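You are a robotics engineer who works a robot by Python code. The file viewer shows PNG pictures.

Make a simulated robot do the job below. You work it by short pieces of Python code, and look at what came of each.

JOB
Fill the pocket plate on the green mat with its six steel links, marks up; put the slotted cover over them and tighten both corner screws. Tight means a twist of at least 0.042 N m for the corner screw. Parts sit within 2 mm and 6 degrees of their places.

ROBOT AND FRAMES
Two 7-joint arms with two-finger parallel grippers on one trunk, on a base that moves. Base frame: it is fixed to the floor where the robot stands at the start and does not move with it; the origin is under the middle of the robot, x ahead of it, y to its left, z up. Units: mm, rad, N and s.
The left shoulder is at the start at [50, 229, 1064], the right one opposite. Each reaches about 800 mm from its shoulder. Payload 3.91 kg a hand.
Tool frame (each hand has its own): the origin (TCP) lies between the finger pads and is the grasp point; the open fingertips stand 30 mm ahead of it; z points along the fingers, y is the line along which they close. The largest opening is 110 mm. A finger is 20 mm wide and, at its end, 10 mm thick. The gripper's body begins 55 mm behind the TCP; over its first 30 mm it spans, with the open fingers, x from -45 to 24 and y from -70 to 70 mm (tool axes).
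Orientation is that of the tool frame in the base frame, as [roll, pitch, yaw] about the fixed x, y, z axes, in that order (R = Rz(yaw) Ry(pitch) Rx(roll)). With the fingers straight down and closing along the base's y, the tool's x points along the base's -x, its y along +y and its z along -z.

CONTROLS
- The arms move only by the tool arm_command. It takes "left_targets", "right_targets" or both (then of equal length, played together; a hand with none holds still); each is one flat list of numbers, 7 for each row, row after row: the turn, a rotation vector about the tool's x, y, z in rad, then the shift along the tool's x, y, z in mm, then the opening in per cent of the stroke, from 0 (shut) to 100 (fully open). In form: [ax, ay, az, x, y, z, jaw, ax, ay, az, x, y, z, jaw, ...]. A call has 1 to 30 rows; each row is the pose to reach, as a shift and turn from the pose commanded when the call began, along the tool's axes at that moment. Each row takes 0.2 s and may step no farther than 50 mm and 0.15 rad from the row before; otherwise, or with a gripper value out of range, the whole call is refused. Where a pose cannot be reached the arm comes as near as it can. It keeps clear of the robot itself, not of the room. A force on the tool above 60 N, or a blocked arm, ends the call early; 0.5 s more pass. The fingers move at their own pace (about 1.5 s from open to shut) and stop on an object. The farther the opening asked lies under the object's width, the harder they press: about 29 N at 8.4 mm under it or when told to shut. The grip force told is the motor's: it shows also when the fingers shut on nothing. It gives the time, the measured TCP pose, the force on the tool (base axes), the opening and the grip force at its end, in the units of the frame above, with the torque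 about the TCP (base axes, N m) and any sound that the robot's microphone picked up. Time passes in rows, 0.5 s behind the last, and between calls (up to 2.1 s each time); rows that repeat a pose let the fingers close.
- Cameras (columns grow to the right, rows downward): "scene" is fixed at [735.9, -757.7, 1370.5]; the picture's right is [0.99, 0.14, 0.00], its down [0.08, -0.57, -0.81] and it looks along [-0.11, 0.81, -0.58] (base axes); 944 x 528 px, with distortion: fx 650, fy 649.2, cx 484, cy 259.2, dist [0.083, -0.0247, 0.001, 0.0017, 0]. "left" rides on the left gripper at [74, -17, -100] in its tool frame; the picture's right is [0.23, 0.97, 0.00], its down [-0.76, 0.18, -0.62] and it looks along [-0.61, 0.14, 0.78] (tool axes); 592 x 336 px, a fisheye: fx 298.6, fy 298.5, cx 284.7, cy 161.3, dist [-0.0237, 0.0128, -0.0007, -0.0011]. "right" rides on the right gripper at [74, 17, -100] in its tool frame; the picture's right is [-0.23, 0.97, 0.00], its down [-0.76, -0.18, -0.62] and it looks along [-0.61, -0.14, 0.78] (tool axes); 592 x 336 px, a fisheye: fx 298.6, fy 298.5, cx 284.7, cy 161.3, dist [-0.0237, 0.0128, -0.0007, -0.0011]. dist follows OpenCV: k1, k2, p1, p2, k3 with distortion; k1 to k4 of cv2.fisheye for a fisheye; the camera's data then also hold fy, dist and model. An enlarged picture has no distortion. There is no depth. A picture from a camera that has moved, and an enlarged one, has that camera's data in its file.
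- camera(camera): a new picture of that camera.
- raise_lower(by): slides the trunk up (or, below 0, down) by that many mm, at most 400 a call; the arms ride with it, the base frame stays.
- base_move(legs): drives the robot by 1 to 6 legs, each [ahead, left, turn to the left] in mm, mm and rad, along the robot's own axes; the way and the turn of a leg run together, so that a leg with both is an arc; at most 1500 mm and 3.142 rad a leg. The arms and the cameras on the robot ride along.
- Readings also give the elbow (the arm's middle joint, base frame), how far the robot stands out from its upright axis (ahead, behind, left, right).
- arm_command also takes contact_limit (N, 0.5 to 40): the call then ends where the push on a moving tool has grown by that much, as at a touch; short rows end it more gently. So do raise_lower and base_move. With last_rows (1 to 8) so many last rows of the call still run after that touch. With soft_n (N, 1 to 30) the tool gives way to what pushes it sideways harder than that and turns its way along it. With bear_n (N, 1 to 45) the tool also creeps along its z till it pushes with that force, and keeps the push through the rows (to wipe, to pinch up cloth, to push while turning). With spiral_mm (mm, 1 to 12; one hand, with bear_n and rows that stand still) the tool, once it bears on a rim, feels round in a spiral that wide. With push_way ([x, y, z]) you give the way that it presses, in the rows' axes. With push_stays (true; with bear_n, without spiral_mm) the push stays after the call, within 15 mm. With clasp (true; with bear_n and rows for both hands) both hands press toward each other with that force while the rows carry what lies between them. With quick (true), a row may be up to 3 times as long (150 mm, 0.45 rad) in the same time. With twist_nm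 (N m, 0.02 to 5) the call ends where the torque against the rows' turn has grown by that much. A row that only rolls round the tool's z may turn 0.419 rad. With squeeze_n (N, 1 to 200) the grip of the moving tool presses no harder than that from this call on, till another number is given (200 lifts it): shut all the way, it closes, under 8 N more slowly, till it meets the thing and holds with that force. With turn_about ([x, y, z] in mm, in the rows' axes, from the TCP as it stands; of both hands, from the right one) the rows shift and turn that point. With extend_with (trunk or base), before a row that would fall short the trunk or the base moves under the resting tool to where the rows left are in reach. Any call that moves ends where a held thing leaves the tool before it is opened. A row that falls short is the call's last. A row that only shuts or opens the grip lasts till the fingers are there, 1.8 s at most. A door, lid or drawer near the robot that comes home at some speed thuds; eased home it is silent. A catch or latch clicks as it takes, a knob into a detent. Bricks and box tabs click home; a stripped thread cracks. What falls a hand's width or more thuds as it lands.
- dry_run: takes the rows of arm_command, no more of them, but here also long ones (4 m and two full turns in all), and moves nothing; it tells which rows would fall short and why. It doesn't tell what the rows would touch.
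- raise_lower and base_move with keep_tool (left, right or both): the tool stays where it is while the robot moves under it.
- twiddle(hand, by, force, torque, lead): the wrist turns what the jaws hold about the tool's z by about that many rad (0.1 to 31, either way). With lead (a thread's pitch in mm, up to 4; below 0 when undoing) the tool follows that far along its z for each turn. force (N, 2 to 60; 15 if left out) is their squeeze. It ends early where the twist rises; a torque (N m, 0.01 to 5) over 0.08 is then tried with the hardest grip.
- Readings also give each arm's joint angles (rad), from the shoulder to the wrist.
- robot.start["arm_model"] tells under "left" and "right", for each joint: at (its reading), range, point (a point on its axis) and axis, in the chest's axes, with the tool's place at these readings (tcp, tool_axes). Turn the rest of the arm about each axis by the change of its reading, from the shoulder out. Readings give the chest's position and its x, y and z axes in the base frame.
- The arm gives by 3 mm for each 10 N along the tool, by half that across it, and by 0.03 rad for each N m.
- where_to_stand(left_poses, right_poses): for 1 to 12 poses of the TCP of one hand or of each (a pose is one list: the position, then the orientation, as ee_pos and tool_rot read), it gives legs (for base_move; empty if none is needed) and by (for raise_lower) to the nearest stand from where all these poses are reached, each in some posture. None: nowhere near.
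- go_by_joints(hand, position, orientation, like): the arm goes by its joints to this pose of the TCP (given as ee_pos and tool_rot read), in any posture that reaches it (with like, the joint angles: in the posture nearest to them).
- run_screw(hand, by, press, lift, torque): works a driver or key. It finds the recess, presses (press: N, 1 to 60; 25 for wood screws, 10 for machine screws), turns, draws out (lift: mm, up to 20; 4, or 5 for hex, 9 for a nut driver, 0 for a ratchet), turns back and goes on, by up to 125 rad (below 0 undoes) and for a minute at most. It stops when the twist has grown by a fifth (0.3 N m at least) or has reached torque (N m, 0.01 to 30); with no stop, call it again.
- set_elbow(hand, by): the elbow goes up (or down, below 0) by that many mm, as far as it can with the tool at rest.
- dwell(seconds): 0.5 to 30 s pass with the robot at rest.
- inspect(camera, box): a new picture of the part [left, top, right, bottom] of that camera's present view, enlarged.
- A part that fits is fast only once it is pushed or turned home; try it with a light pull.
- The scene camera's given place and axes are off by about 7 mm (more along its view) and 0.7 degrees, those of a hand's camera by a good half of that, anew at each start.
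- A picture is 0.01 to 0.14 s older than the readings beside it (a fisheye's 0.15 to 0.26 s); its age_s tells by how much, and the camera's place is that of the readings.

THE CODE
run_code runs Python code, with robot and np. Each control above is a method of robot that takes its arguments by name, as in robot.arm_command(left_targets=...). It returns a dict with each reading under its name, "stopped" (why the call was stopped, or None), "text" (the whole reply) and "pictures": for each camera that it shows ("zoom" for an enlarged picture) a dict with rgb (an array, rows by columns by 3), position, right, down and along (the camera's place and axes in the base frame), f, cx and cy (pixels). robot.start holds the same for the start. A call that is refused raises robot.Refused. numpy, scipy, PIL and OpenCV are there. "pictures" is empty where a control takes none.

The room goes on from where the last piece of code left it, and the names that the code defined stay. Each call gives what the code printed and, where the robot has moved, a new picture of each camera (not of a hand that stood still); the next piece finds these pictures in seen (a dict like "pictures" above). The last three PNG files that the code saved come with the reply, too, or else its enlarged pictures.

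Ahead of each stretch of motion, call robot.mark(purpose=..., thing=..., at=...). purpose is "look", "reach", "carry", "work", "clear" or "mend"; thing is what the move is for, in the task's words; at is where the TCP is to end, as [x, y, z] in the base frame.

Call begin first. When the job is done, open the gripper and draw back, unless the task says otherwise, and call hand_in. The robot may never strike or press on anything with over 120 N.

Request:
begin()

```text
The code runs in /workdir/runs/start0.
time_s: 0.0
left_ee_pos: [471.2, 241.7, 1055.4]
left_tool_rot: [-3.141, -0.001, 3.141]
left_contact_force: [0.5, -0.7, -0.5]
left_ft_torque: [0.02, -0.03, 0.0]
left_grip_width: 109.9
left_gripper_force: 0.1
left_joint angles: [1.789, 0.78, -1.295, 1.569, -1.403, 1.995, -2.295]
left_elbow: [276.9, 432.8, 1121.5]
right_ee_pos: [333.4, -116.4, 1082.9]
right_tool_rot: [3.14, -0.003, -3.14]
right_contact_force: [0.0, -0.2, 0.5]
right_ft_torque: [-0.01, 0.01, -0.04]
right_grip_width: 110.1
right_gripper_force: 0.1
right_joint angles: [1.815, 0.579, -1.11, 1.974, -1.108, 2.011, -1.592]
right_elbow: [307.0, -382.7, 1132.0]
trunk travel left (down, up): [-284.0, 219.0]
robot x, y, heading: [-3.3, 0.6, -0.001]
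stands out: [520.0, 295.0, 503.0, 452.0]
chest position: [1.2, 1.0, 1062.6]
chest axes: [[1.0, 0.0, 0.0], [0.0, 1.0, 0.0], [0.0, 0.0, 1.0]]
at 0 s; pictures: scene, right, left
```

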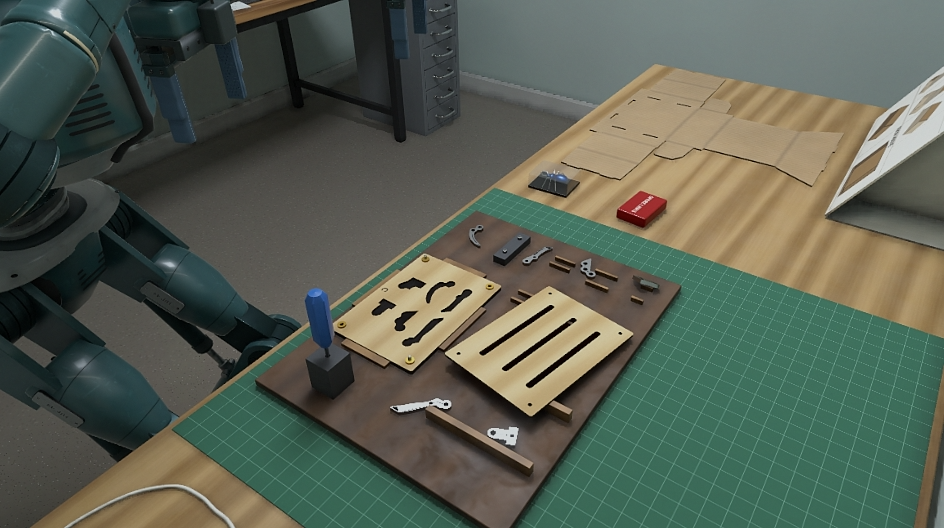

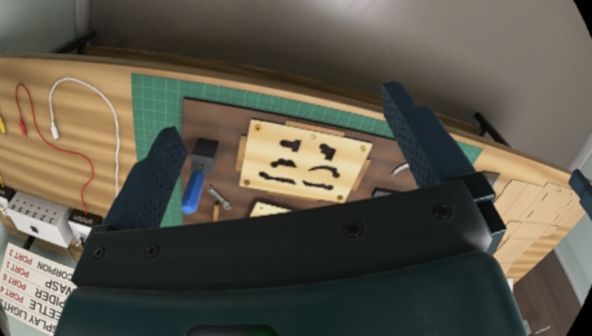

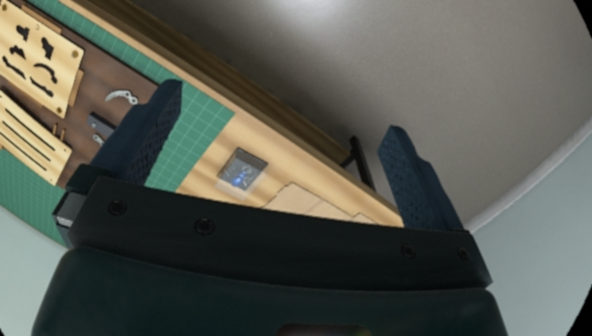

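```python
print(robot.start.keys())
for k,v in robot.start['pictures'].items():
    print(k,{a:(b if a!='rgb' else b.shape) for a,b in v.items()})
print(robot.start['arm_model'])
from PIL import Image
def insp(cam,box,name):
    r=robot.inspect(camera=cam,box=box)
    p=r['pictures']['zoom']
    Image.fromarray(p['rgb']).save(name)
    return p
z1=insp('scene',[320,235,520,385],'z1.png')
z2=insp('scene',[450,205,690,325],'z2.png')
z3=insp('scene',[370,370,590,490],'z3.png')
print({a:(b if a!='rgb' else b.shape) for a,b in z1.items()})
```

```text
dict_keys(['stopped', 'text', 'time_s', 'left_ee_pos', 'left_tool_rot', 'left_contact_force', 'left_ft_torque', 'left_grip_width', 'left_gripper_force', 'left_joint angles', 'left_elbow', 'right_ee_pos', 'right_tool_rot', 'right_contact_force', 'right_ft_torque', 'right_grip_width', 'right_gripper_force', 'right_joint angles', 'right_elbow', 'trunk travel left (down, up)', 'robot x, y, heading', 'stands out', 'chest position', 'chest axes', 'pictures', 'arm_model'])
scene {'position': array([ 735.9, -757.7, 1370.5]), 'right': array([0.9906, 0.1371, 0.    ]), 'down': array([ 0.0796, -0.575 , -0.8143]), 'along': array([-0.1117,  0.8066, -0.5804]), 'f': 650.0, 'cx': 484.0, 'cy': 259.2, 'fy': 649.2, 'dist': array([ 0.083 , -0.0247,  0.001 ,  0.0017,  0.    ]), 'model': 'radial', 'age_s': 0.103, 'rgb': (528, 944, 3)}
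right {'position': array([ 259.2,  -99.6, 1184.3]), 'right': array([2.278e-01, 9.737e-01, 6.000e-04]), 'down': array([ 0.7622, -0.1786,  0.6222]), 'along': array([ 0.606 , -0.1413, -0.7829]), 'f': 298.6, 'cx': 284.7, 'cy': 161.3, 'fy': 298.5, 'dist': array([-0.0237,  0.0128, -0.0007, -0.0011]), 'model': 'fisheye', 'age_s': 0.189, 'rgb': (336, 592, 3)}
left {'position': array([ 398.8,  226.4, 1155.6]), 'right': array([-2.278e-01,  9.736e-01, -7.000e-04]), 'down': array([0.7612, 0.1786, 0.6235]), 'along': array([ 0.6072,  0.1416, -0.7819]), 'f': 298.6, 'cx': 284.7, 'cy': 161.3, 'fy': 298.5, 'dist': array([-0.0237,  0.0128, -0.0007, -0.0011]), 'model': 'fisheye', 'age_s': 0.239, 'rgb': (336, 592, 3)}
{'left': {'at': [1.78879, 0.78103, -1.29591, 1.56975, -1.40237, 1.99491, -2.29441], 'range': [[-1.15192, 2.96706], [-0.40143, 2.56563], [-2.56563, 2.56563], [0.03491, 2.51327], [-2.86234, 2.86234], [-2.00713, 2.00713], [-3.00197, 3.00197]], 'point': [[50.0, 164.6, 0.0], [50.0, 229.0, 0.0], [114.5, 294.5, 14.3], [277.0, 433.6, 55.8], [348.8, 382.1, 98.4], [471.9, 242.8, 182.4], [472.0, 242.8, 127.4]], 'axis': [[0.0, -1.0, 0.0], [-0.2162, 0.0, 0.9763], [-0.6934, -0.704, -0.1536], [0.3947, -0.1928, -0.8984], [-0.6036, 0.6828, -0.4117], [0.7491, 0.6624, 0.0004], [-0.0005, 0.0, 1.0]], 'slides': [False, False, False, False, False, False, False], 'tcp': [472.0, 242.8, -7.6], 'tool_axes': [[-1.0, -0.0004, -0.0005], [-0.0004, 1.0, 0.0], [0.0005, 0.0, -1.0]]}, 'right': {'at': [1.81567, 0.57945, -1.11055, 1.97414, -1.10881, 2.00992, -1.59174], 'range': [[-1.15192, 2.96706], [-0.40143, 2.56563], [-2.56563, 2.56563], [0.03491, 2.51327], [-2.86234, 2.86234], [-2.00713, 2.00713], [-3.00197, 3.00197]], 'point': [[50.0, -164.6, 0.0], [50.0, -229.0, 0.0], [125.5, -279.9, 18.9], [309.0, -383.7, 73.9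], [328.8, -301.1, 122.8], [332.8, -116.6, 209.7], [332.8, -116.5, 154.7]], 'axis': [[0.0, -1.0, 0.0], [0.2425, 0.0, -0.9702], [0.8118, -0.5475, 0.2029], [-0.4531, -0.3716, 0.8103], [0.02, 0.9045, 0.426], [-0.9998, 0.0216, 0.001], [-0.001, 0.0009, -1.0]], 'slides': [False, False, False, False, False, False, False], 'tcp': [332.7, -116.4, 19.7], 'tool_axes': [[-1.0, 0.0007, 0.001], [0.0007, 1.0, 0.0009], [-0.001, 0.0009, -1.0]]}}
{'position': array([ 735.9, -757.7, 1370.5]), 'right': array([0.9906, 0.1371, 0.    ]), 'down': array([ 0.0796, -0.575 , -0.8143]), 'along': array([-0.1117,  0.8066, -0.5804]), 'f': 2272.0, 'cx': 694.6, 'cy': 84.5, 'age_s': 0.103, 'rgb': (523, 944, 3)}
at 0 s; pictures: z1.png, z2.png, z3.png
```

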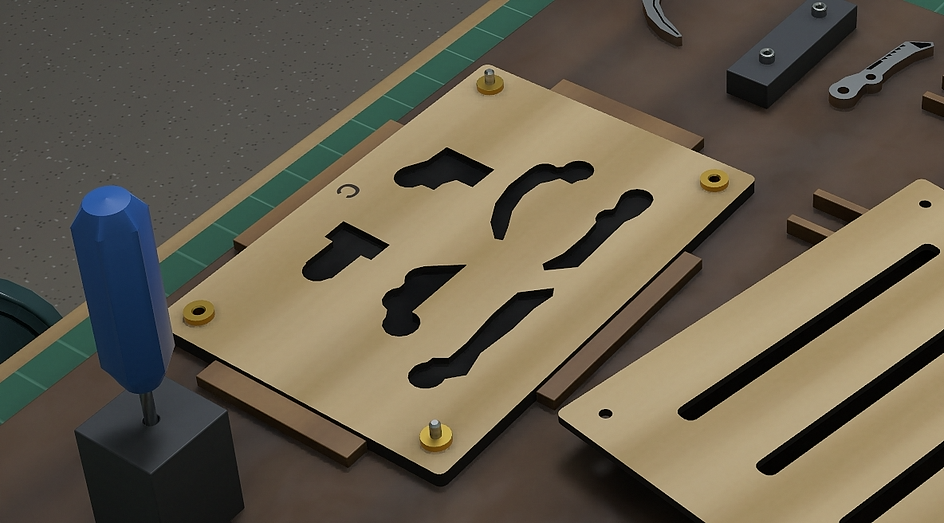

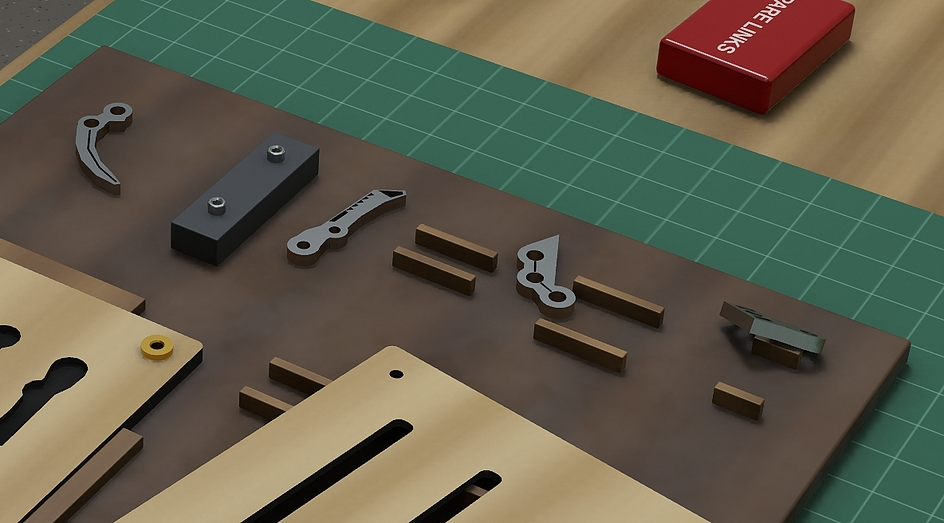

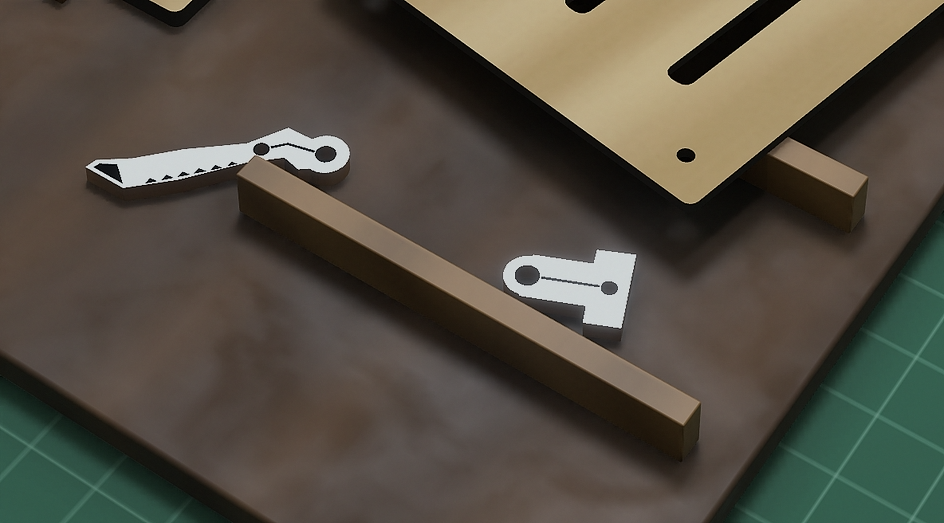

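```python
z4=insp('scene',[615,255,675,315],'z1.png')
z5=insp('scene',[430,275,650,430],'z2.png')
z6=insp('right',[170,90,430,236],'z3.png')
for z in (z4,z5,z6): print({a:(b if a!='rgb' else b.shape) for a,b in z.items()})
```

```text
{'position': array([ 735.9, -757.7, 1370.5]), 'right': array([0.9906, 0.1371, 0.    ]), 'down': array([ 0.0796, -0.575 , -0.8143]), 'along': array([-0.1117,  0.8066, -0.5804]), 'f': 5686.1, 'cx': -926.6, 'cy': 37.0, 'age_s': 0.103, 'rgb': (523, 944, 3)}
{'position': array([ 735.9, -757.7, 1370.5]), 'right': array([0.9906, 0.1371, 0.    ]), 'down': array([ 0.0796, -0.575 , -0.8143]), 'along': array([-0.1117,  0.8066, -0.5804]), 'f': 2204.8, 'cx': 283.7, 'cy': -53.4, 'age_s': 0.103, 'rgb': (523, 944, 3)}
{'position': array([ 259.2,  -99.6, 1184.3]), 'right': array([2.278e-01, 9.737e-01, 6.000e-04]), 'down': array([ 0.7622, -0.1786,  0.6222]), 'along': array([ 0.606 , -0.1413, -0.7829]), 'f': 615.7, 'cx': 255.7, 'cy': 291.7, 'age_s': 0.189, 'rgb': (592, 592, 3)}
at 0 s; pictures: z1.png, z2.png, z3.png
```

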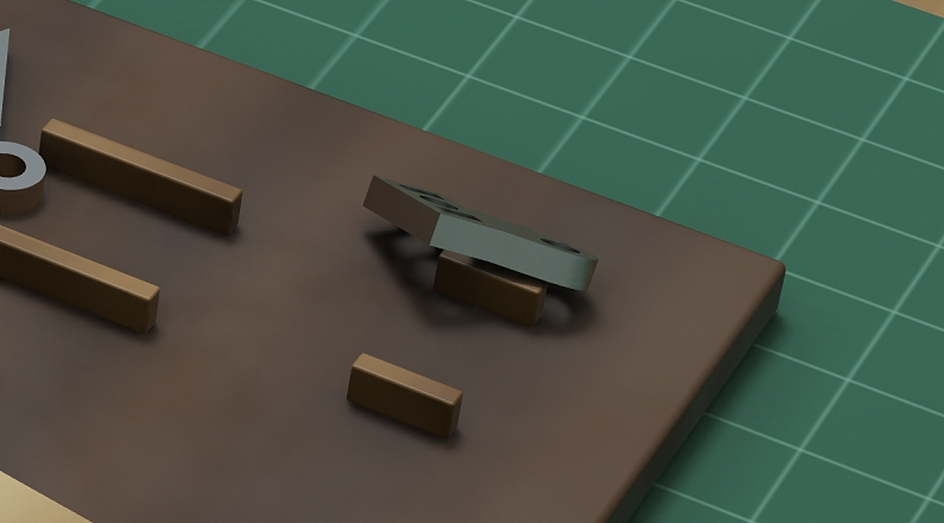

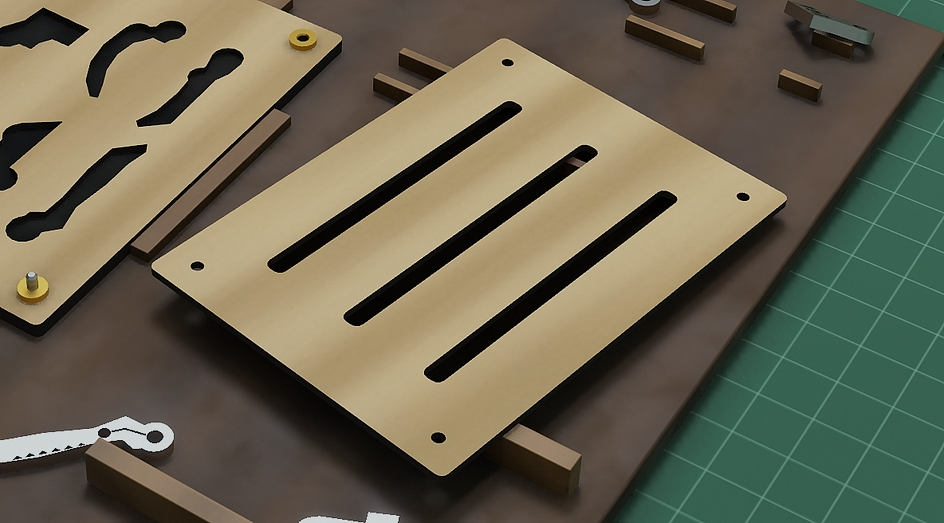

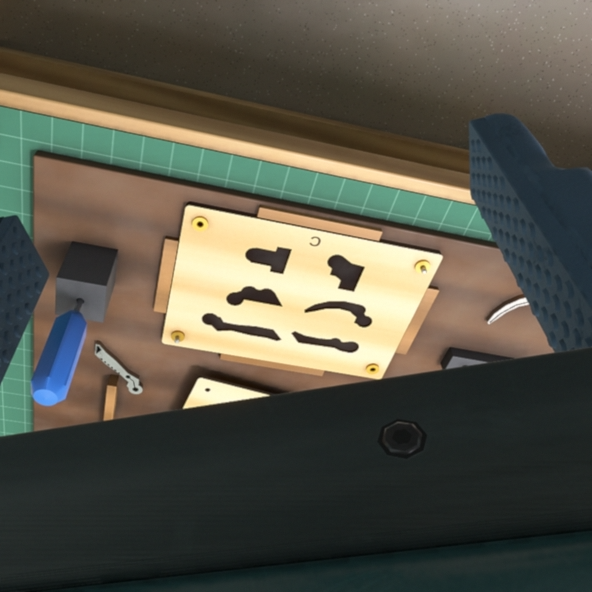

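```python
import cv2, pickle
from scipy.spatial.transform import Rotation as Rot
def camR(p): return np.array([p['right'],p['down'],p['along']]).T
def ray(p,uv):
    uv=np.array(uv,float).reshape(-1,2)
    fy=p.get('fy',p['f'])
    K=np.array([[p['f'],0,p['cx']],[0,fy,p['cy']],[0,0,1]])
    if p.get('model')=='fisheye':
        n=cv2.fisheye.undistortPoints(uv.reshape(-1,1,2),K,np.array(p['dist'])).reshape(-1,2)
    elif p.get('model')=='radial':
        n=cv2.undistortPoints(uv.reshape(-1,1,2),K,np.array(p['dist'])).reshape(-1,2)
    else:
        n=(uv-[p['cx'],p['cy']])/[p['f'],fy]
    d=np.c_[n,np.ones(len(n))]@camR(p).T
    return d/np.linalg.norm(d,axis=1,keepdims=True)
def proj(p,X):
    X=np.array(X,float).reshape(-1,3)
    c=(X-p['position'])@camR(p)
    fy=p.get('fy',p['f'])
    K=np.array([[p['f'],0,p['cx']],[0,fy,p['cy']],[0,0,1]])
    if p.get('model')=='fisheye':
        return cv2.fisheye.projectPoints(c.reshape(-1,1,3),np.zeros(3),np.zeros(3),K,np.array(p['dist']))[0].reshape(-1,2)
    elif p.get('model')=='radial':
        return cv2.projectPoints(c,np.zeros(3),np.zeros(3),K,np.array(p['dist']))[0].reshape(-1,2)
    return c[:,:2]/c[:,2:]*[p['f'],fy]+[p['cx'],p['cy']]
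def onz(p,uv,z):
    d=ray(p,uv); t=(z-p['position'][2])/d[:,2]
    return p['position']+d*t[:,None]
def tri(obs):
    A=np.zeros((3,3));b=np.zeros(3)
    for p,uv in obs:
        d=ray(p,uv)[0];M=np.eye(3)-np.outer(d,d);A+=M;b+=M@p['position']
    X=np.linalg.solve(A,b)
    res=[np.linalg.norm(np.cross(ray(p,uv)[0],X-p['position'])) for p,uv in obs]
    return X,res
np.set_printoptions(precision=2,suppress=True,linewidth=160)
for a,b in [((198,311),(199.5,223.5)),((714,179),(373,369)),((489,84),(422,267)),((436,437),(178,337))]:
    print(tri([(z1,a),(z6,b)]))
z7=insp('left',[0,0,180,180],'z1.png')
z8=insp('right',[220,100,400,220],'z2.png')
```

```text
(array([ 471.81, -181.96,  834.54]), [np.float64(7.6349361058978715), np.float64(7.63493610589795)])
(array([643.75, -83.16, 831.74]), [np.float64(9.700978851001075), np.float64(9.700978851001214)])
(array([545.74, -37.16, 834.33]), [np.float64(10.076950292831848), np.float64(10.076950292831889)])
(array([ 569.86, -229.18,  831.25]), [np.float64(7.11733940373829), np.float64(7.117339403738466)])
at 0 s; pictures: z1.png, z2.png
```

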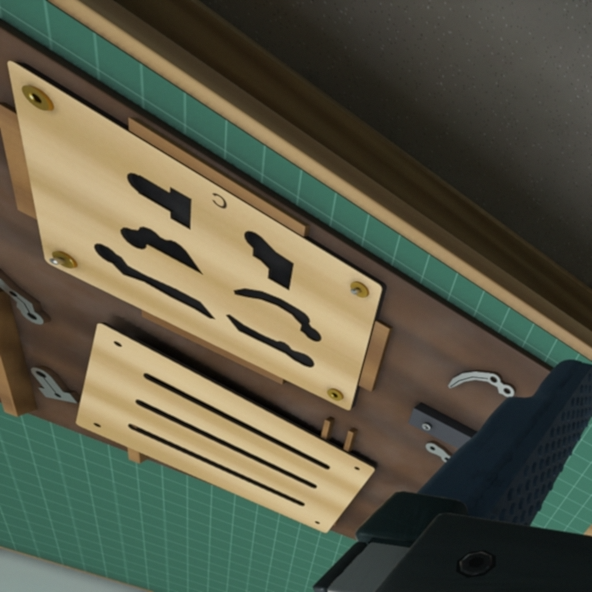

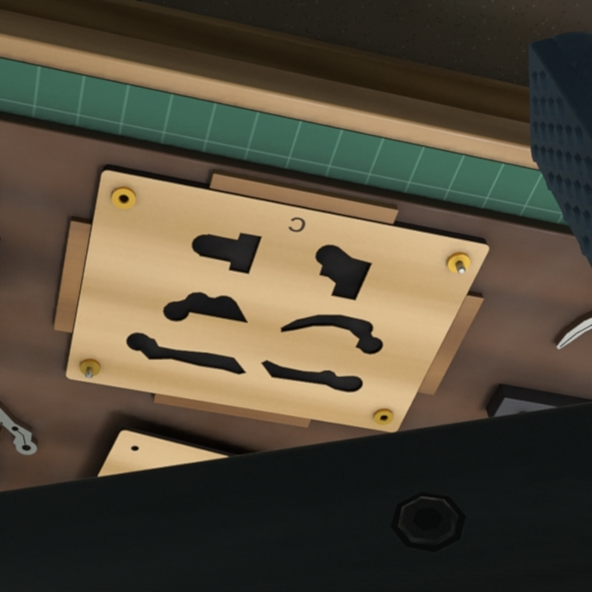

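```python
S=[(198,311),(714,179),(489,84),(436,437)]
Rr=[(123.5,197.5),(383.5,417),(458.5,263.5),(90,368)]
L=[(37,97),(335,394.5),(360,289.5),(64,259.5)]
for s,r,l in zip(S,Rr,L):
    print('RL',tri([(z8,r),(z7,l)]))
    print('SL',tri([(z1,s),(z7,l)]))
    print('SR',tri([(z1,s),(z8,r)]))
for z in (z7,z8): print({a:(b if a!='rgb' else b.shape) for a,b in z.items()})
```

```text
RL (array([ 473.31, -189.26,  816.12]), [np.float64(2.0934045966613533), np.float64(2.093404596661388)])
SL (array([ 471.12, -169.76,  829.42]), [np.float64(2.7812437452477137), np.float64(2.7812437452477132)])
SR (array([ 471.79, -181.7 ,  834.38]), [np.float64(7.5366956826357026), np.float64(7.53669568263576)])
RL (array([646.84, -88.06, 814.99]), [np.float64(2.071706970836232), np.float64(2.0717069708361935)])
SL (array([641.93, -72.53, 829.36]), [np.float64(7.141623377953842), np.float64(7.141623377953721)])
SR (array([643.74, -83.44, 831.89]), [np.float64(9.769201085131417), np.float64(9.769201085131392)])
RL (array([548.21, -39.72, 814.17]), [np.float64(2.5784950767204964), np.float64(2.5784950767207615)])
SL (array([543.8 , -23.01, 831.61]), [np.float64(5.758404449657413), np.float64(5.758404449657337)])
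SR (array([545.81, -36.98, 834.34]), [np.float64(9.922378049129078), np.float64(9.922378049129053)])
RL (array([ 572.37, -237.09,  816.73]), [np.float64(1.6696303882843926), np.float64(1.6696303882844308)])
SL (array([ 569.15, -219.71,  827.26]), [np.float64(3.982637509221799), np.float64(3.982637509222064)])
SR (array([ 569.7 , -229.21,  831.11]), [np.float64(7.298997312345991), np.float64(7.29899731234597)])
{'position': array([ 398.8,  226.4, 1155.6]), 'right': array([-0.23,  0.97, -0.  ]), 'down': array([0.76, 0.18, 0.62]), 'along': array([ 0.61,  0.14, -0.78]), 'f': 425.9, 'cx': 748.3, 'cy': 487.7, 'age_s': 0.239, 'rgb': (592, 592, 3)}
{'position': array([ 259.2,  -99.6, 1184.3]), 'right': array([0.23, 0.97, 0.  ]), 'down': array([ 0.76, -0.18,  0.62]), 'along': array([ 0.61, -0.14, -0.78]), 'f': 927.3, 'cx': 207.4, 'cy': 300.4, 'age_s': 0.189, 'rgb': (592, 592, 3)}
at 0 s; pictures: none, as the robot has not moved
```

```python
def ortho(p,x0,x1,y0,y1,z,s):
    # image: up=+x, left=+y
    xs=np.arange(x1,x0,-1/s); ys=np.arange(y1,y0,-1/s)
    Y,X=np.meshgrid(ys,xs)
    P=np.stack([X,Y,np.full_like(X,z)],-1).reshape(-1,3)
    uv=proj(p,P).reshape(X.shape+(2,)).astype(np.float32)
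    return cv2.remap(p['rgb'],uv[...,0],uv[...,1],cv2.INTER_CUBIC)
def zoom(cam,box): return robot.inspect(camera=cam,box=[float(b) for b in box])['pictures']['zoom']
def mosaic(cam,boxes,f):
    # one big pinhole picture from enlargements
    zs=[zoom(cam,b) for b in boxes]
    lo=np.min([[-z['cx']/z['f'],-z['cy']/z['f']] for z in zs],0)
    hi=np.max([[(z['rgb'].shape[1]-z['cx'])/z['f'],(z['rgb'].shape[0]-z['cy'])/z['f']] for z in zs],0)
    W,H=((hi-lo)*f).astype(int); cx,cy=-lo*f
    out=np.zeros((H,W,3),np.uint8)
    for z in zs:
        s=f/z['f'];M=np.array([[s,0,cx-s*z['cx']],[0,s,cy-s*z['cy']]])
        w=cv2.warpAffine(z['rgb'],M,(W,H),flags=cv2.INTER_CUBIC,borderMode=cv2.BORDER_REPLICATE)
        m=cv2.warpAffine(np.full(z['rgb'].shape[:2],255,np.uint8),M,(W,H))>250
        out[m]=w[m]
    p={k:zs[0][k] for k in('position','right','down','along')}
    p.update(f=f,cx=cx,cy=cy,rgb=out,cam=cam)
    return p
import time
t=time.time()
boxes=[[x,y,x+190,y+105] for x in (235,405,575) for y in (180,262,344,423)]
M0=mosaic('scene',boxes,3200.)
print(M0['rgb'].shape,time.time()-t)
o=ortho(M0,400,900,-420,180,815,2.)
Image.fromarray(o).save('z1.png')
Image.fromarray(M0['rgb']).resize((1300,int(1300*M0['rgb'].shape[0]/M0['rgb'].shape[1]))).save('z2.png')
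```

```text
(1700, 2588, 3) 15.237878322601318
at 0 s; pictures: z1.png, z2.png
```

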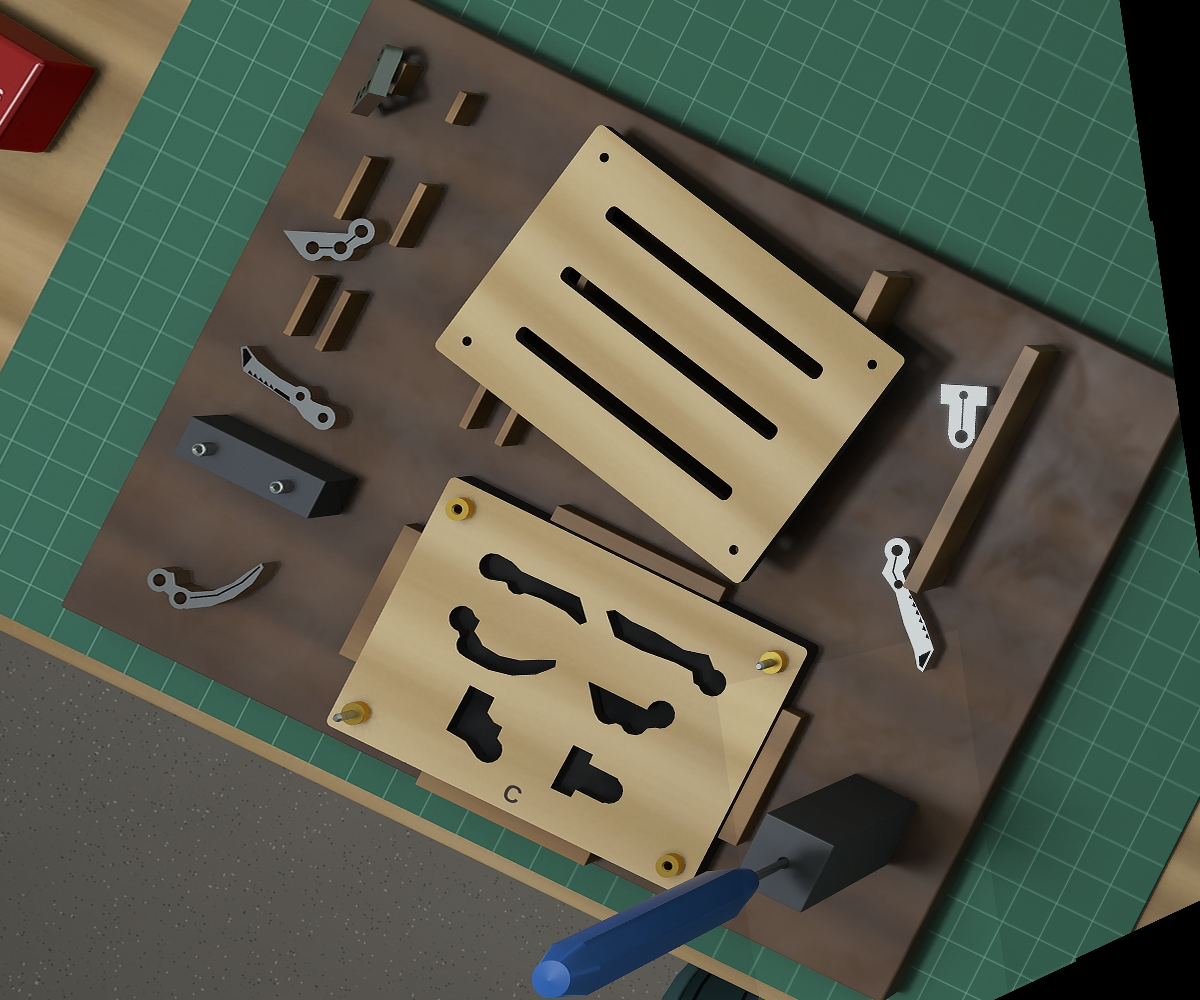

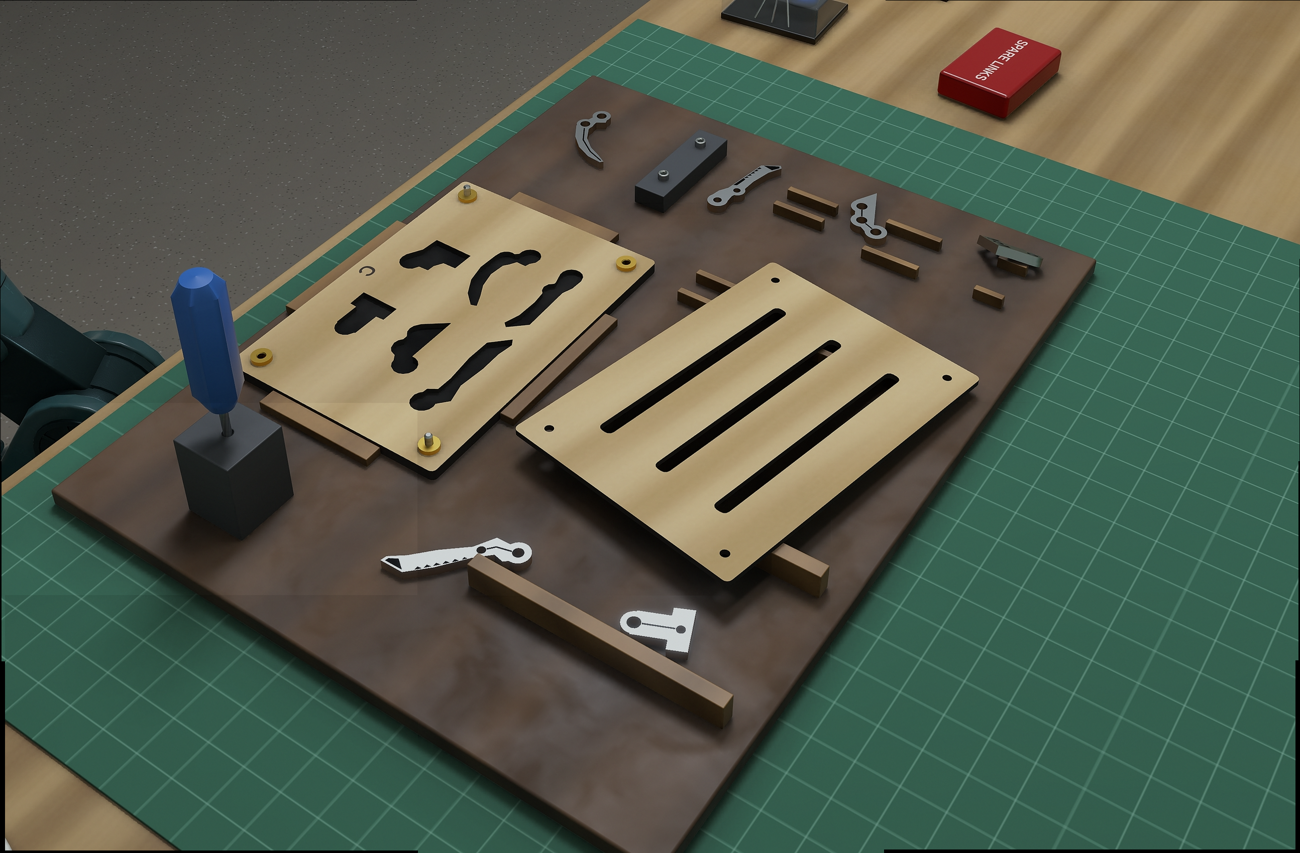

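```python
f1=insp('scene',[130,30,270,155],'z1.png')
f2=insp('right',[360,60,510,210],'z2.png')
f3=insp('right',[80,110,210,240],'z3.png')
```

```text
at 0 s; pictures: z1.png, z2.png, z3.png
```

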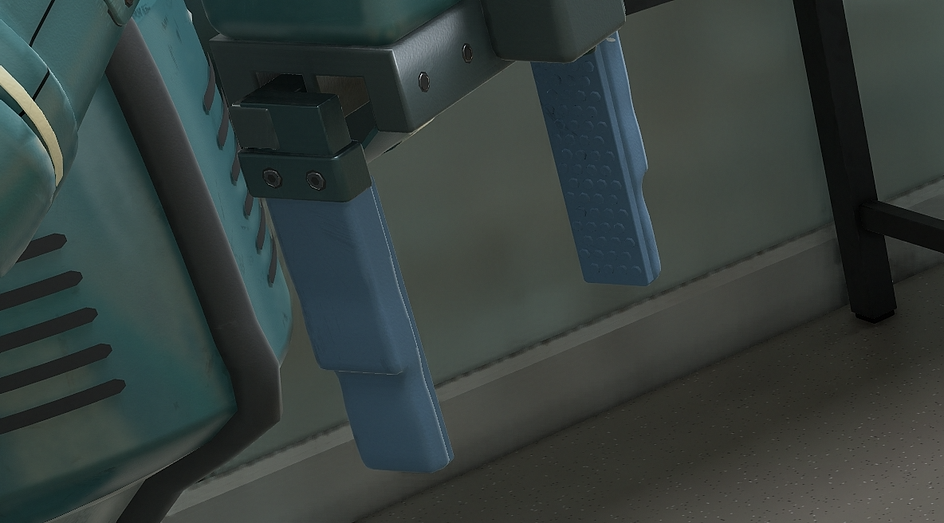

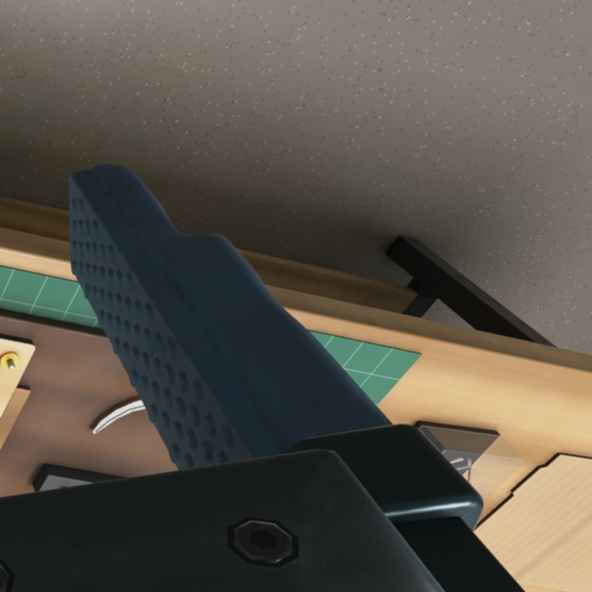

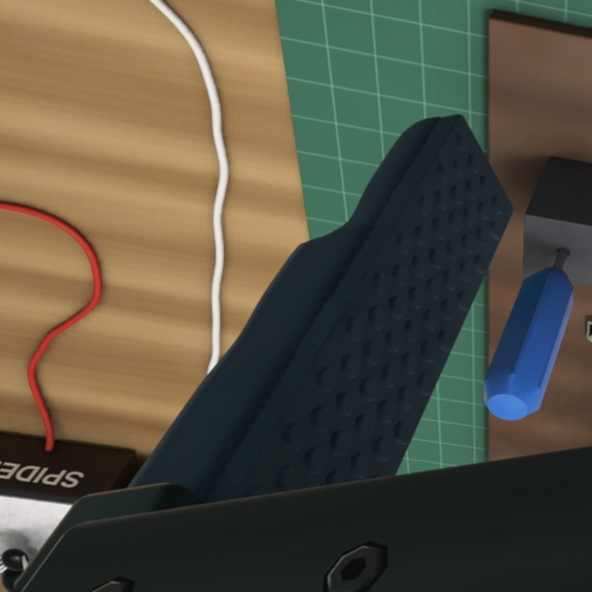

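```python
from scipy import ndimage as ndi, optimize as opt
Zs=[zoom('scene',b) for b in ([160,350,480,527],[500,350,820,527],[620,230,940,407],[420,170,740,347])]
def gridpts(p,sig=1.2,thr=0.6):
    im=p['rgb'].astype(np.float32)
    g=(im[...,1]>im[...,0]*1.15)&(im[...,1]>im[...,2]*1.05)&(im[...,1]>60)
    g=ndi.binary_erosion(ndi.binary_closing(g,iterations=2),iterations=7)
    I=im.mean(2)
    Ixx=ndi.gaussian_filter(I,sig,order=(0,2));Iyy=ndi.gaussian_filter(I,sig,order=(2,0));Ixy=ndi.gaussian_filter(I,sig,order=(1,1))
    Ix=ndi.gaussian_filter(I,sig,order=(0,1));Iy=ndi.gaussian_filter(I,sig,order=(1,0))
    l=(Ixx+Iyy)/2-np.sqrt(((Ixx-Iyy)/2)**2+Ixy**2)
    th=0.5*np.arctan2(2*Ixy,Ixx-Iyy)+np.pi/2
    nx,ny=np.cos(th),np.sin(th)
    t=-(Ix*nx+Iy*ny)/np.minimum(l,-1e-6)
    m=g&(l<-thr*3)&(abs(t)<0.5)
    v,u=np.nonzero(m)
    return np.c_[u+(t*nx)[m],v+(t*ny)[m]]
D=np.vstack([ray(z,gridpts(z)) for z in Zs]); print(D.shape)
C0=M0['position']
def gp(w,D=D,z=795):
    d=Rot.from_rotvec([w[0],w[1],0]).apply(D); return (C0+d*((z-C0[2])/d[:,2])[:,None])[:,:2]
P=gp([0,0])
sel=np.linalg.norm(P-[880,-200],axis=1)<70
best=[]
for a in np.radians(np.arange(-30,-22,0.2)):
    for s in np.arange(18,28,0.1):
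        u=P[sel]@[np.cos(a),np.sin(a)];v=P[sel]@[-np.sin(a),np.cos(a)]
        best.append((abs(np.exp(2j*np.pi*u/s).mean())+abs(np.exp(2j*np.pi*v/s).mean()),np.degrees(a),s))
print(sorted(best)[-3:],sel.sum())
```

```text
(34905, 3)
[(np.float64(0.9833908094643208), np.float64(-26.600000000000012), np.float64(21.000000000000043)), (np.float64(0.9834789579576148), np.float64(-27.000000000000014), np.float64(21.000000000000043)), (np.float64(0.9840287469628537), np.float64(-26.80000000000001), np.float64(21.000000000000043))] 4353
at 0 s; pictures: 026_zoom.png, 027_zoom.png, 028_zoom.png
```

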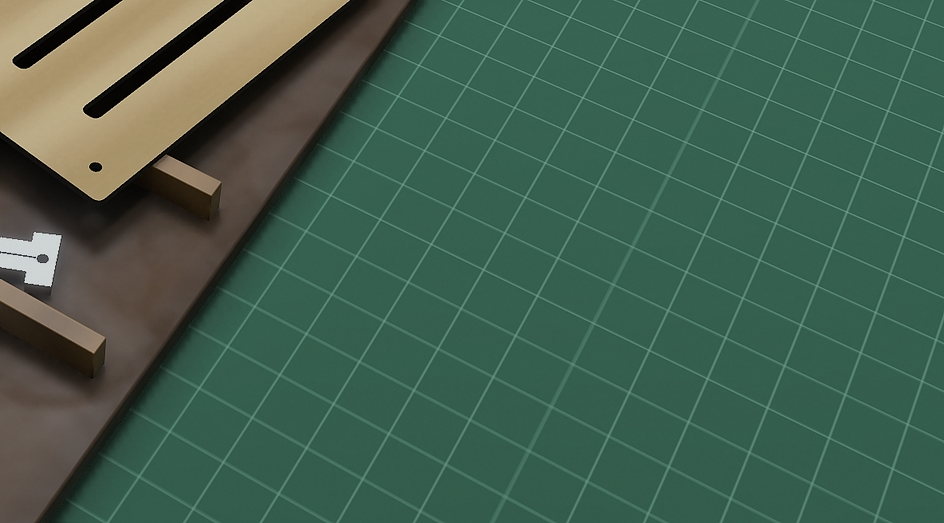

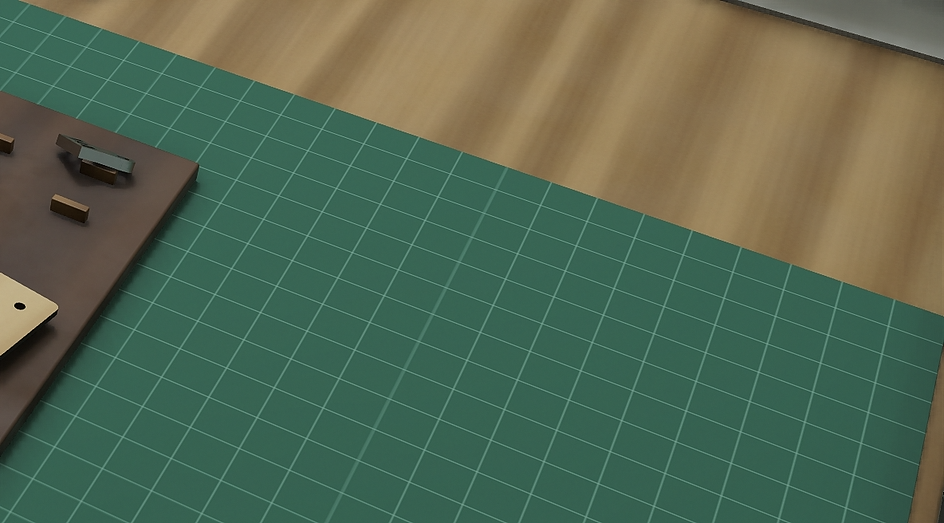

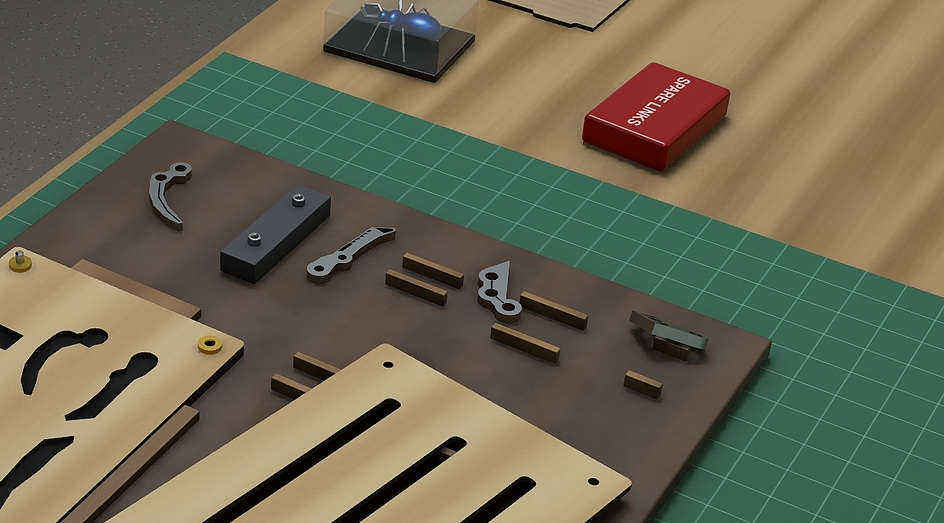

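```python
def gridpts2(p,sig=1.2,thr=0.6):
    im=p['rgb'].astype(np.float32)
    g=(im[...,1]>im[...,0]*1.15)&(im[...,1]>im[...,2]*1.05)&(im[...,1]>60)
    g=ndi.binary_erosion(ndi.binary_closing(g,iterations=2),iterations=7)
    I=im.mean(2)
    Ixx=ndi.gaussian_filter(I,sig,order=(0,2));Iyy=ndi.gaussian_filter(I,sig,order=(2,0));Ixy=ndi.gaussian_filter(I,sig,order=(1,1))
    Ix=ndi.gaussian_filter(I,sig,order=(0,1));Iy=ndi.gaussian_filter(I,sig,order=(1,0))
    l=(Ixx+Iyy)/2-np.sqrt(((Ixx-Iyy)/2)**2+Ixy**2)
    th=0.5*np.arctan2(2*Ixy,Ixx-Iyy)+np.pi/2
    nx,ny=np.cos(th),np.sin(th)
    t=-(Ix*nx+Iy*ny)/np.minimum(l,-1e-6)
    m=g&(l<-thr*3)&(abs(t)<0.5)
    v,u=np.nonzero(m)
    a=np.c_[u+(t*nx)[m],v+(t*ny)[m]]
    return a,a+np.c_[-ny[m],nx[m]]
DD=[(ray(z,a),ray(z,b)) for z in Zs for a,b in [gridpts2(z)]]
D=np.vstack([d[0] for d in DD]);D2=np.vstack([d[1] for d in DD])
P=gp([0,0],D);T=gp([0,0],D2)-P;T/=np.linalg.norm(T,axis=1,keepdims=True)
a0=np.radians(-26.8)
cu=abs(T@[np.cos(a0),np.sin(a0)])<0.1; cv_=abs(T@[-np.sin(a0),np.cos(a0)])<0.1
def sharp(x,s):
    P=gp(x,D);a=x[2];o=0
    for c,e in((cu,[np.cos(a),np.sin(a)]),(cv_,[-np.sin(a+x[3]),np.cos(a+x[3])])):
        u=(P[c]@e+1000)*20; i=np.floor(u).astype(int);f=u-i
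        h=np.bincount(i,1-f,60000)+np.bincount(i+1,f,60000)
        o+=(ndi.gaussian_filter1d(h,s*20)**2).sum()*np.std(u)/3000
    return -o
for free in (0,1):
  x=np.array([0,0,a0,0])
  for s in (1.5,0.7,0.3,0.15):
    r=opt.minimize(lambda y:sharp(np.r_[y[:3],y[3]*free],s),x,method='Nelder-Mead',options=dict(initial_simplex=np.vstack([x,x+np.eye(4)*0.004*s]),xatol=1e-5,fatol=1));x=r.x
    print(s,np.degrees(x),r.fun)
  if not free: xg=x.copy()
P=gp(xg,D);a=xg[2]
from scipy.signal import find_peaks
for c,e in((cu,[np.cos(a),np.sin(a)]),(cv_,[-np.sin(a),np.cos(a)])):
    u=(P[c]@e+1000)*20;h=ndi.gaussian_filter1d(np.bincount(u.astype(int),minlength=60000).astype(float),6)
    pk=find_peaks(h,height=2,distance=200)[0]/20-1000;print(np.diff(pk))
```

```text
Traceback (most recent call last):
  File "code8", line 31, in <module>
    r=opt.minimize(lambda y:sharp(np.r_[y[:3],y[3]*free],s),x,method='Nelder-Mead',options=dict(initial_simplex=np.vstack([x,x+np.eye(4)*0.004*s]),xatol=1e-5,fatol=1));x=r.x
  File "code8", line 31, in <lambda>
    r=opt.minimize(lambda y:sharp(np.r_[y[:3],y[3]*free],s),x,method='Nelder-Mead',options=dict(initial_simplex=np.vstack([x,x+np.eye(4)*0.004*s]),xatol=1e-5,fatol=1));x=r.x
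                            ~~~~~^^^^^^^^^^^^^^^^^^^^^^^^^^
  File "code8", line 25, in sharp
    h=np.bincount(i,1-f,60000)+np.bincount(i+1,f,60000)
      ~~~~~~~~~~~~~~~~~~~~~~~~^~~~~~~~~~~~~~~~~~~~~~~~~
ValueError: operands could not be broadcast together with shapes (60393,) (60394,)
at 0 s; pictures: none, as the robot has not moved
```

```python
from scipy.signal import find_peaks
x=np.array([0,0,a0,0.])
for it in range(6):
    P=gp(x,D);a=x[2];groups=[]
    for k,(c,e) in enumerate(((cu,[np.cos(a),np.sin(a)]),(cv_,[-np.sin(a),np.cos(a)]))):
        idx=np.nonzero(c)[0];u=P[idx]@e
        h=ndi.gaussian_filter1d(np.bincount(((u+1000)*20).astype(int),minlength=60000).astype(float),40 if it<2 else 10)
        pk=find_peaks(h,height=0.4,distance=250)[0]/20-1000
        for q in pk:
            m=abs(u-q)<(4 if it<2 else 0.8)
            if m.sum()>30: groups.append((k,idx[m]))
        if it==5: print(np.diff(pk))
    def res(y):
        P=gp(y,D);a=y[2];E=[[np.cos(a),np.sin(a)],[-np.sin(a),np.cos(a)]]
        sc=np.sqrt(P.var(0).sum())/300
        return np.concatenate([(lambda u:u-u.mean())(P[i]@E[k]) for k,i in groups])/sc
    r=opt.least_squares(res,x[:3],loss='soft_l1',f_scale=0.2);x[:3]=r.x
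    print(np.degrees(x).round(3).tolist(),np.std(r.fun))
xg=x.copy()
```

```text
[-1.032, 0.121, -26.711, 0.0] 0.03559817599788098
[-1.032, 0.12, -26.71, 0.0] 0.036664105448391195
[-1.032, 0.12, -26.71, 0.0] 0.036650426821438785
[-1.032, 0.12, -26.71, 0.0] 0.036650426821438785
[-1.032, 0.12, -26.71, 0.0] 0.036650426821438785
[20.4  20.35 20.4  20.4  20.35 20.4  20.4  20.4  20.4  20.4  20.4  20.45 20.35 20.6  20.2  20.4  20.35 20.4  20.35 20.35 20.4  20.35 20.75 19.95 20.35 20.35
 20.35 20.4  20.35 20.35 20.35]
[20.35 20.4  20.35 20.4  20.4  20.4  20.4  20.4  20.4  20.4  20.4  20.4  20.6  20.15 20.35 20.4  20.35 20.4  20.35 20.35 20.35 20.35 20.35 20.3  20.35 20.35
 20.35 20.35 20.35]
[-1.032, 0.12, -26.71, 0.0] 0.036650426821438785
at 0 s; pictures: none, as the robot has not moved
```

```python
st=dict(robot.start)
def pose(h,r=None):
    r=r or st
    return np.array(r[h+'_ee_pos'],float),Rot.from_euler('xyz',r[h+'_tool_rot']).as_matrix()
tips=np.array([[10,55,30],[-10,55,30],[10,-55,30],[-10,-55,30.]])
p,R=pose('right');W=p+tips@R.T
for f in (f1,f2,f3): print(proj(f,W))
g1=insp('left',[120,60,220,160],'z1.png')
g2=insp('left',[350,110,450,210],'z2.png')
g3=insp('scene',[370,0,450,70],'z3.png')
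p,R=pose('left');W=p+tips@R.T
for f in (g1,g2,g3): print(proj(f,W))
print(repr(st['right_tool_rot']),st['pictures']['right']['right'].tolist())
```

```text
[[564.23 349.7 ]
 [630.17 353.68]
 [369.01 521.  ]
 [442.68 526.01]]
[[  95.27  162.65]
 [  95.1   262.22]
 [-490.87  288.49]
 [-447.59  369.15]]
[[1220.63  -51.07]
 [1220.41   73.9 ]
 [ 484.94  106.88]
 [ 539.26  208.12]]
[[1393.36  380.16]
 [1317.09  523.93]
 [ 353.28  155.85]
 [ 355.35  333.69]]
[[ 203.53   98.31]
 [ 123.    250.12]
 [-894.67 -138.53]
 [-892.48   49.25]]
[[447.85 365.89]
 [537.52 370.02]
 [320.11 538.97]
 [417.53 543.85]]
[3.14, -0.003, -3.14] [0.2278, 0.9737, 0.0006]
at 0 s; pictures: z1.png, z2.png, z3.png
```

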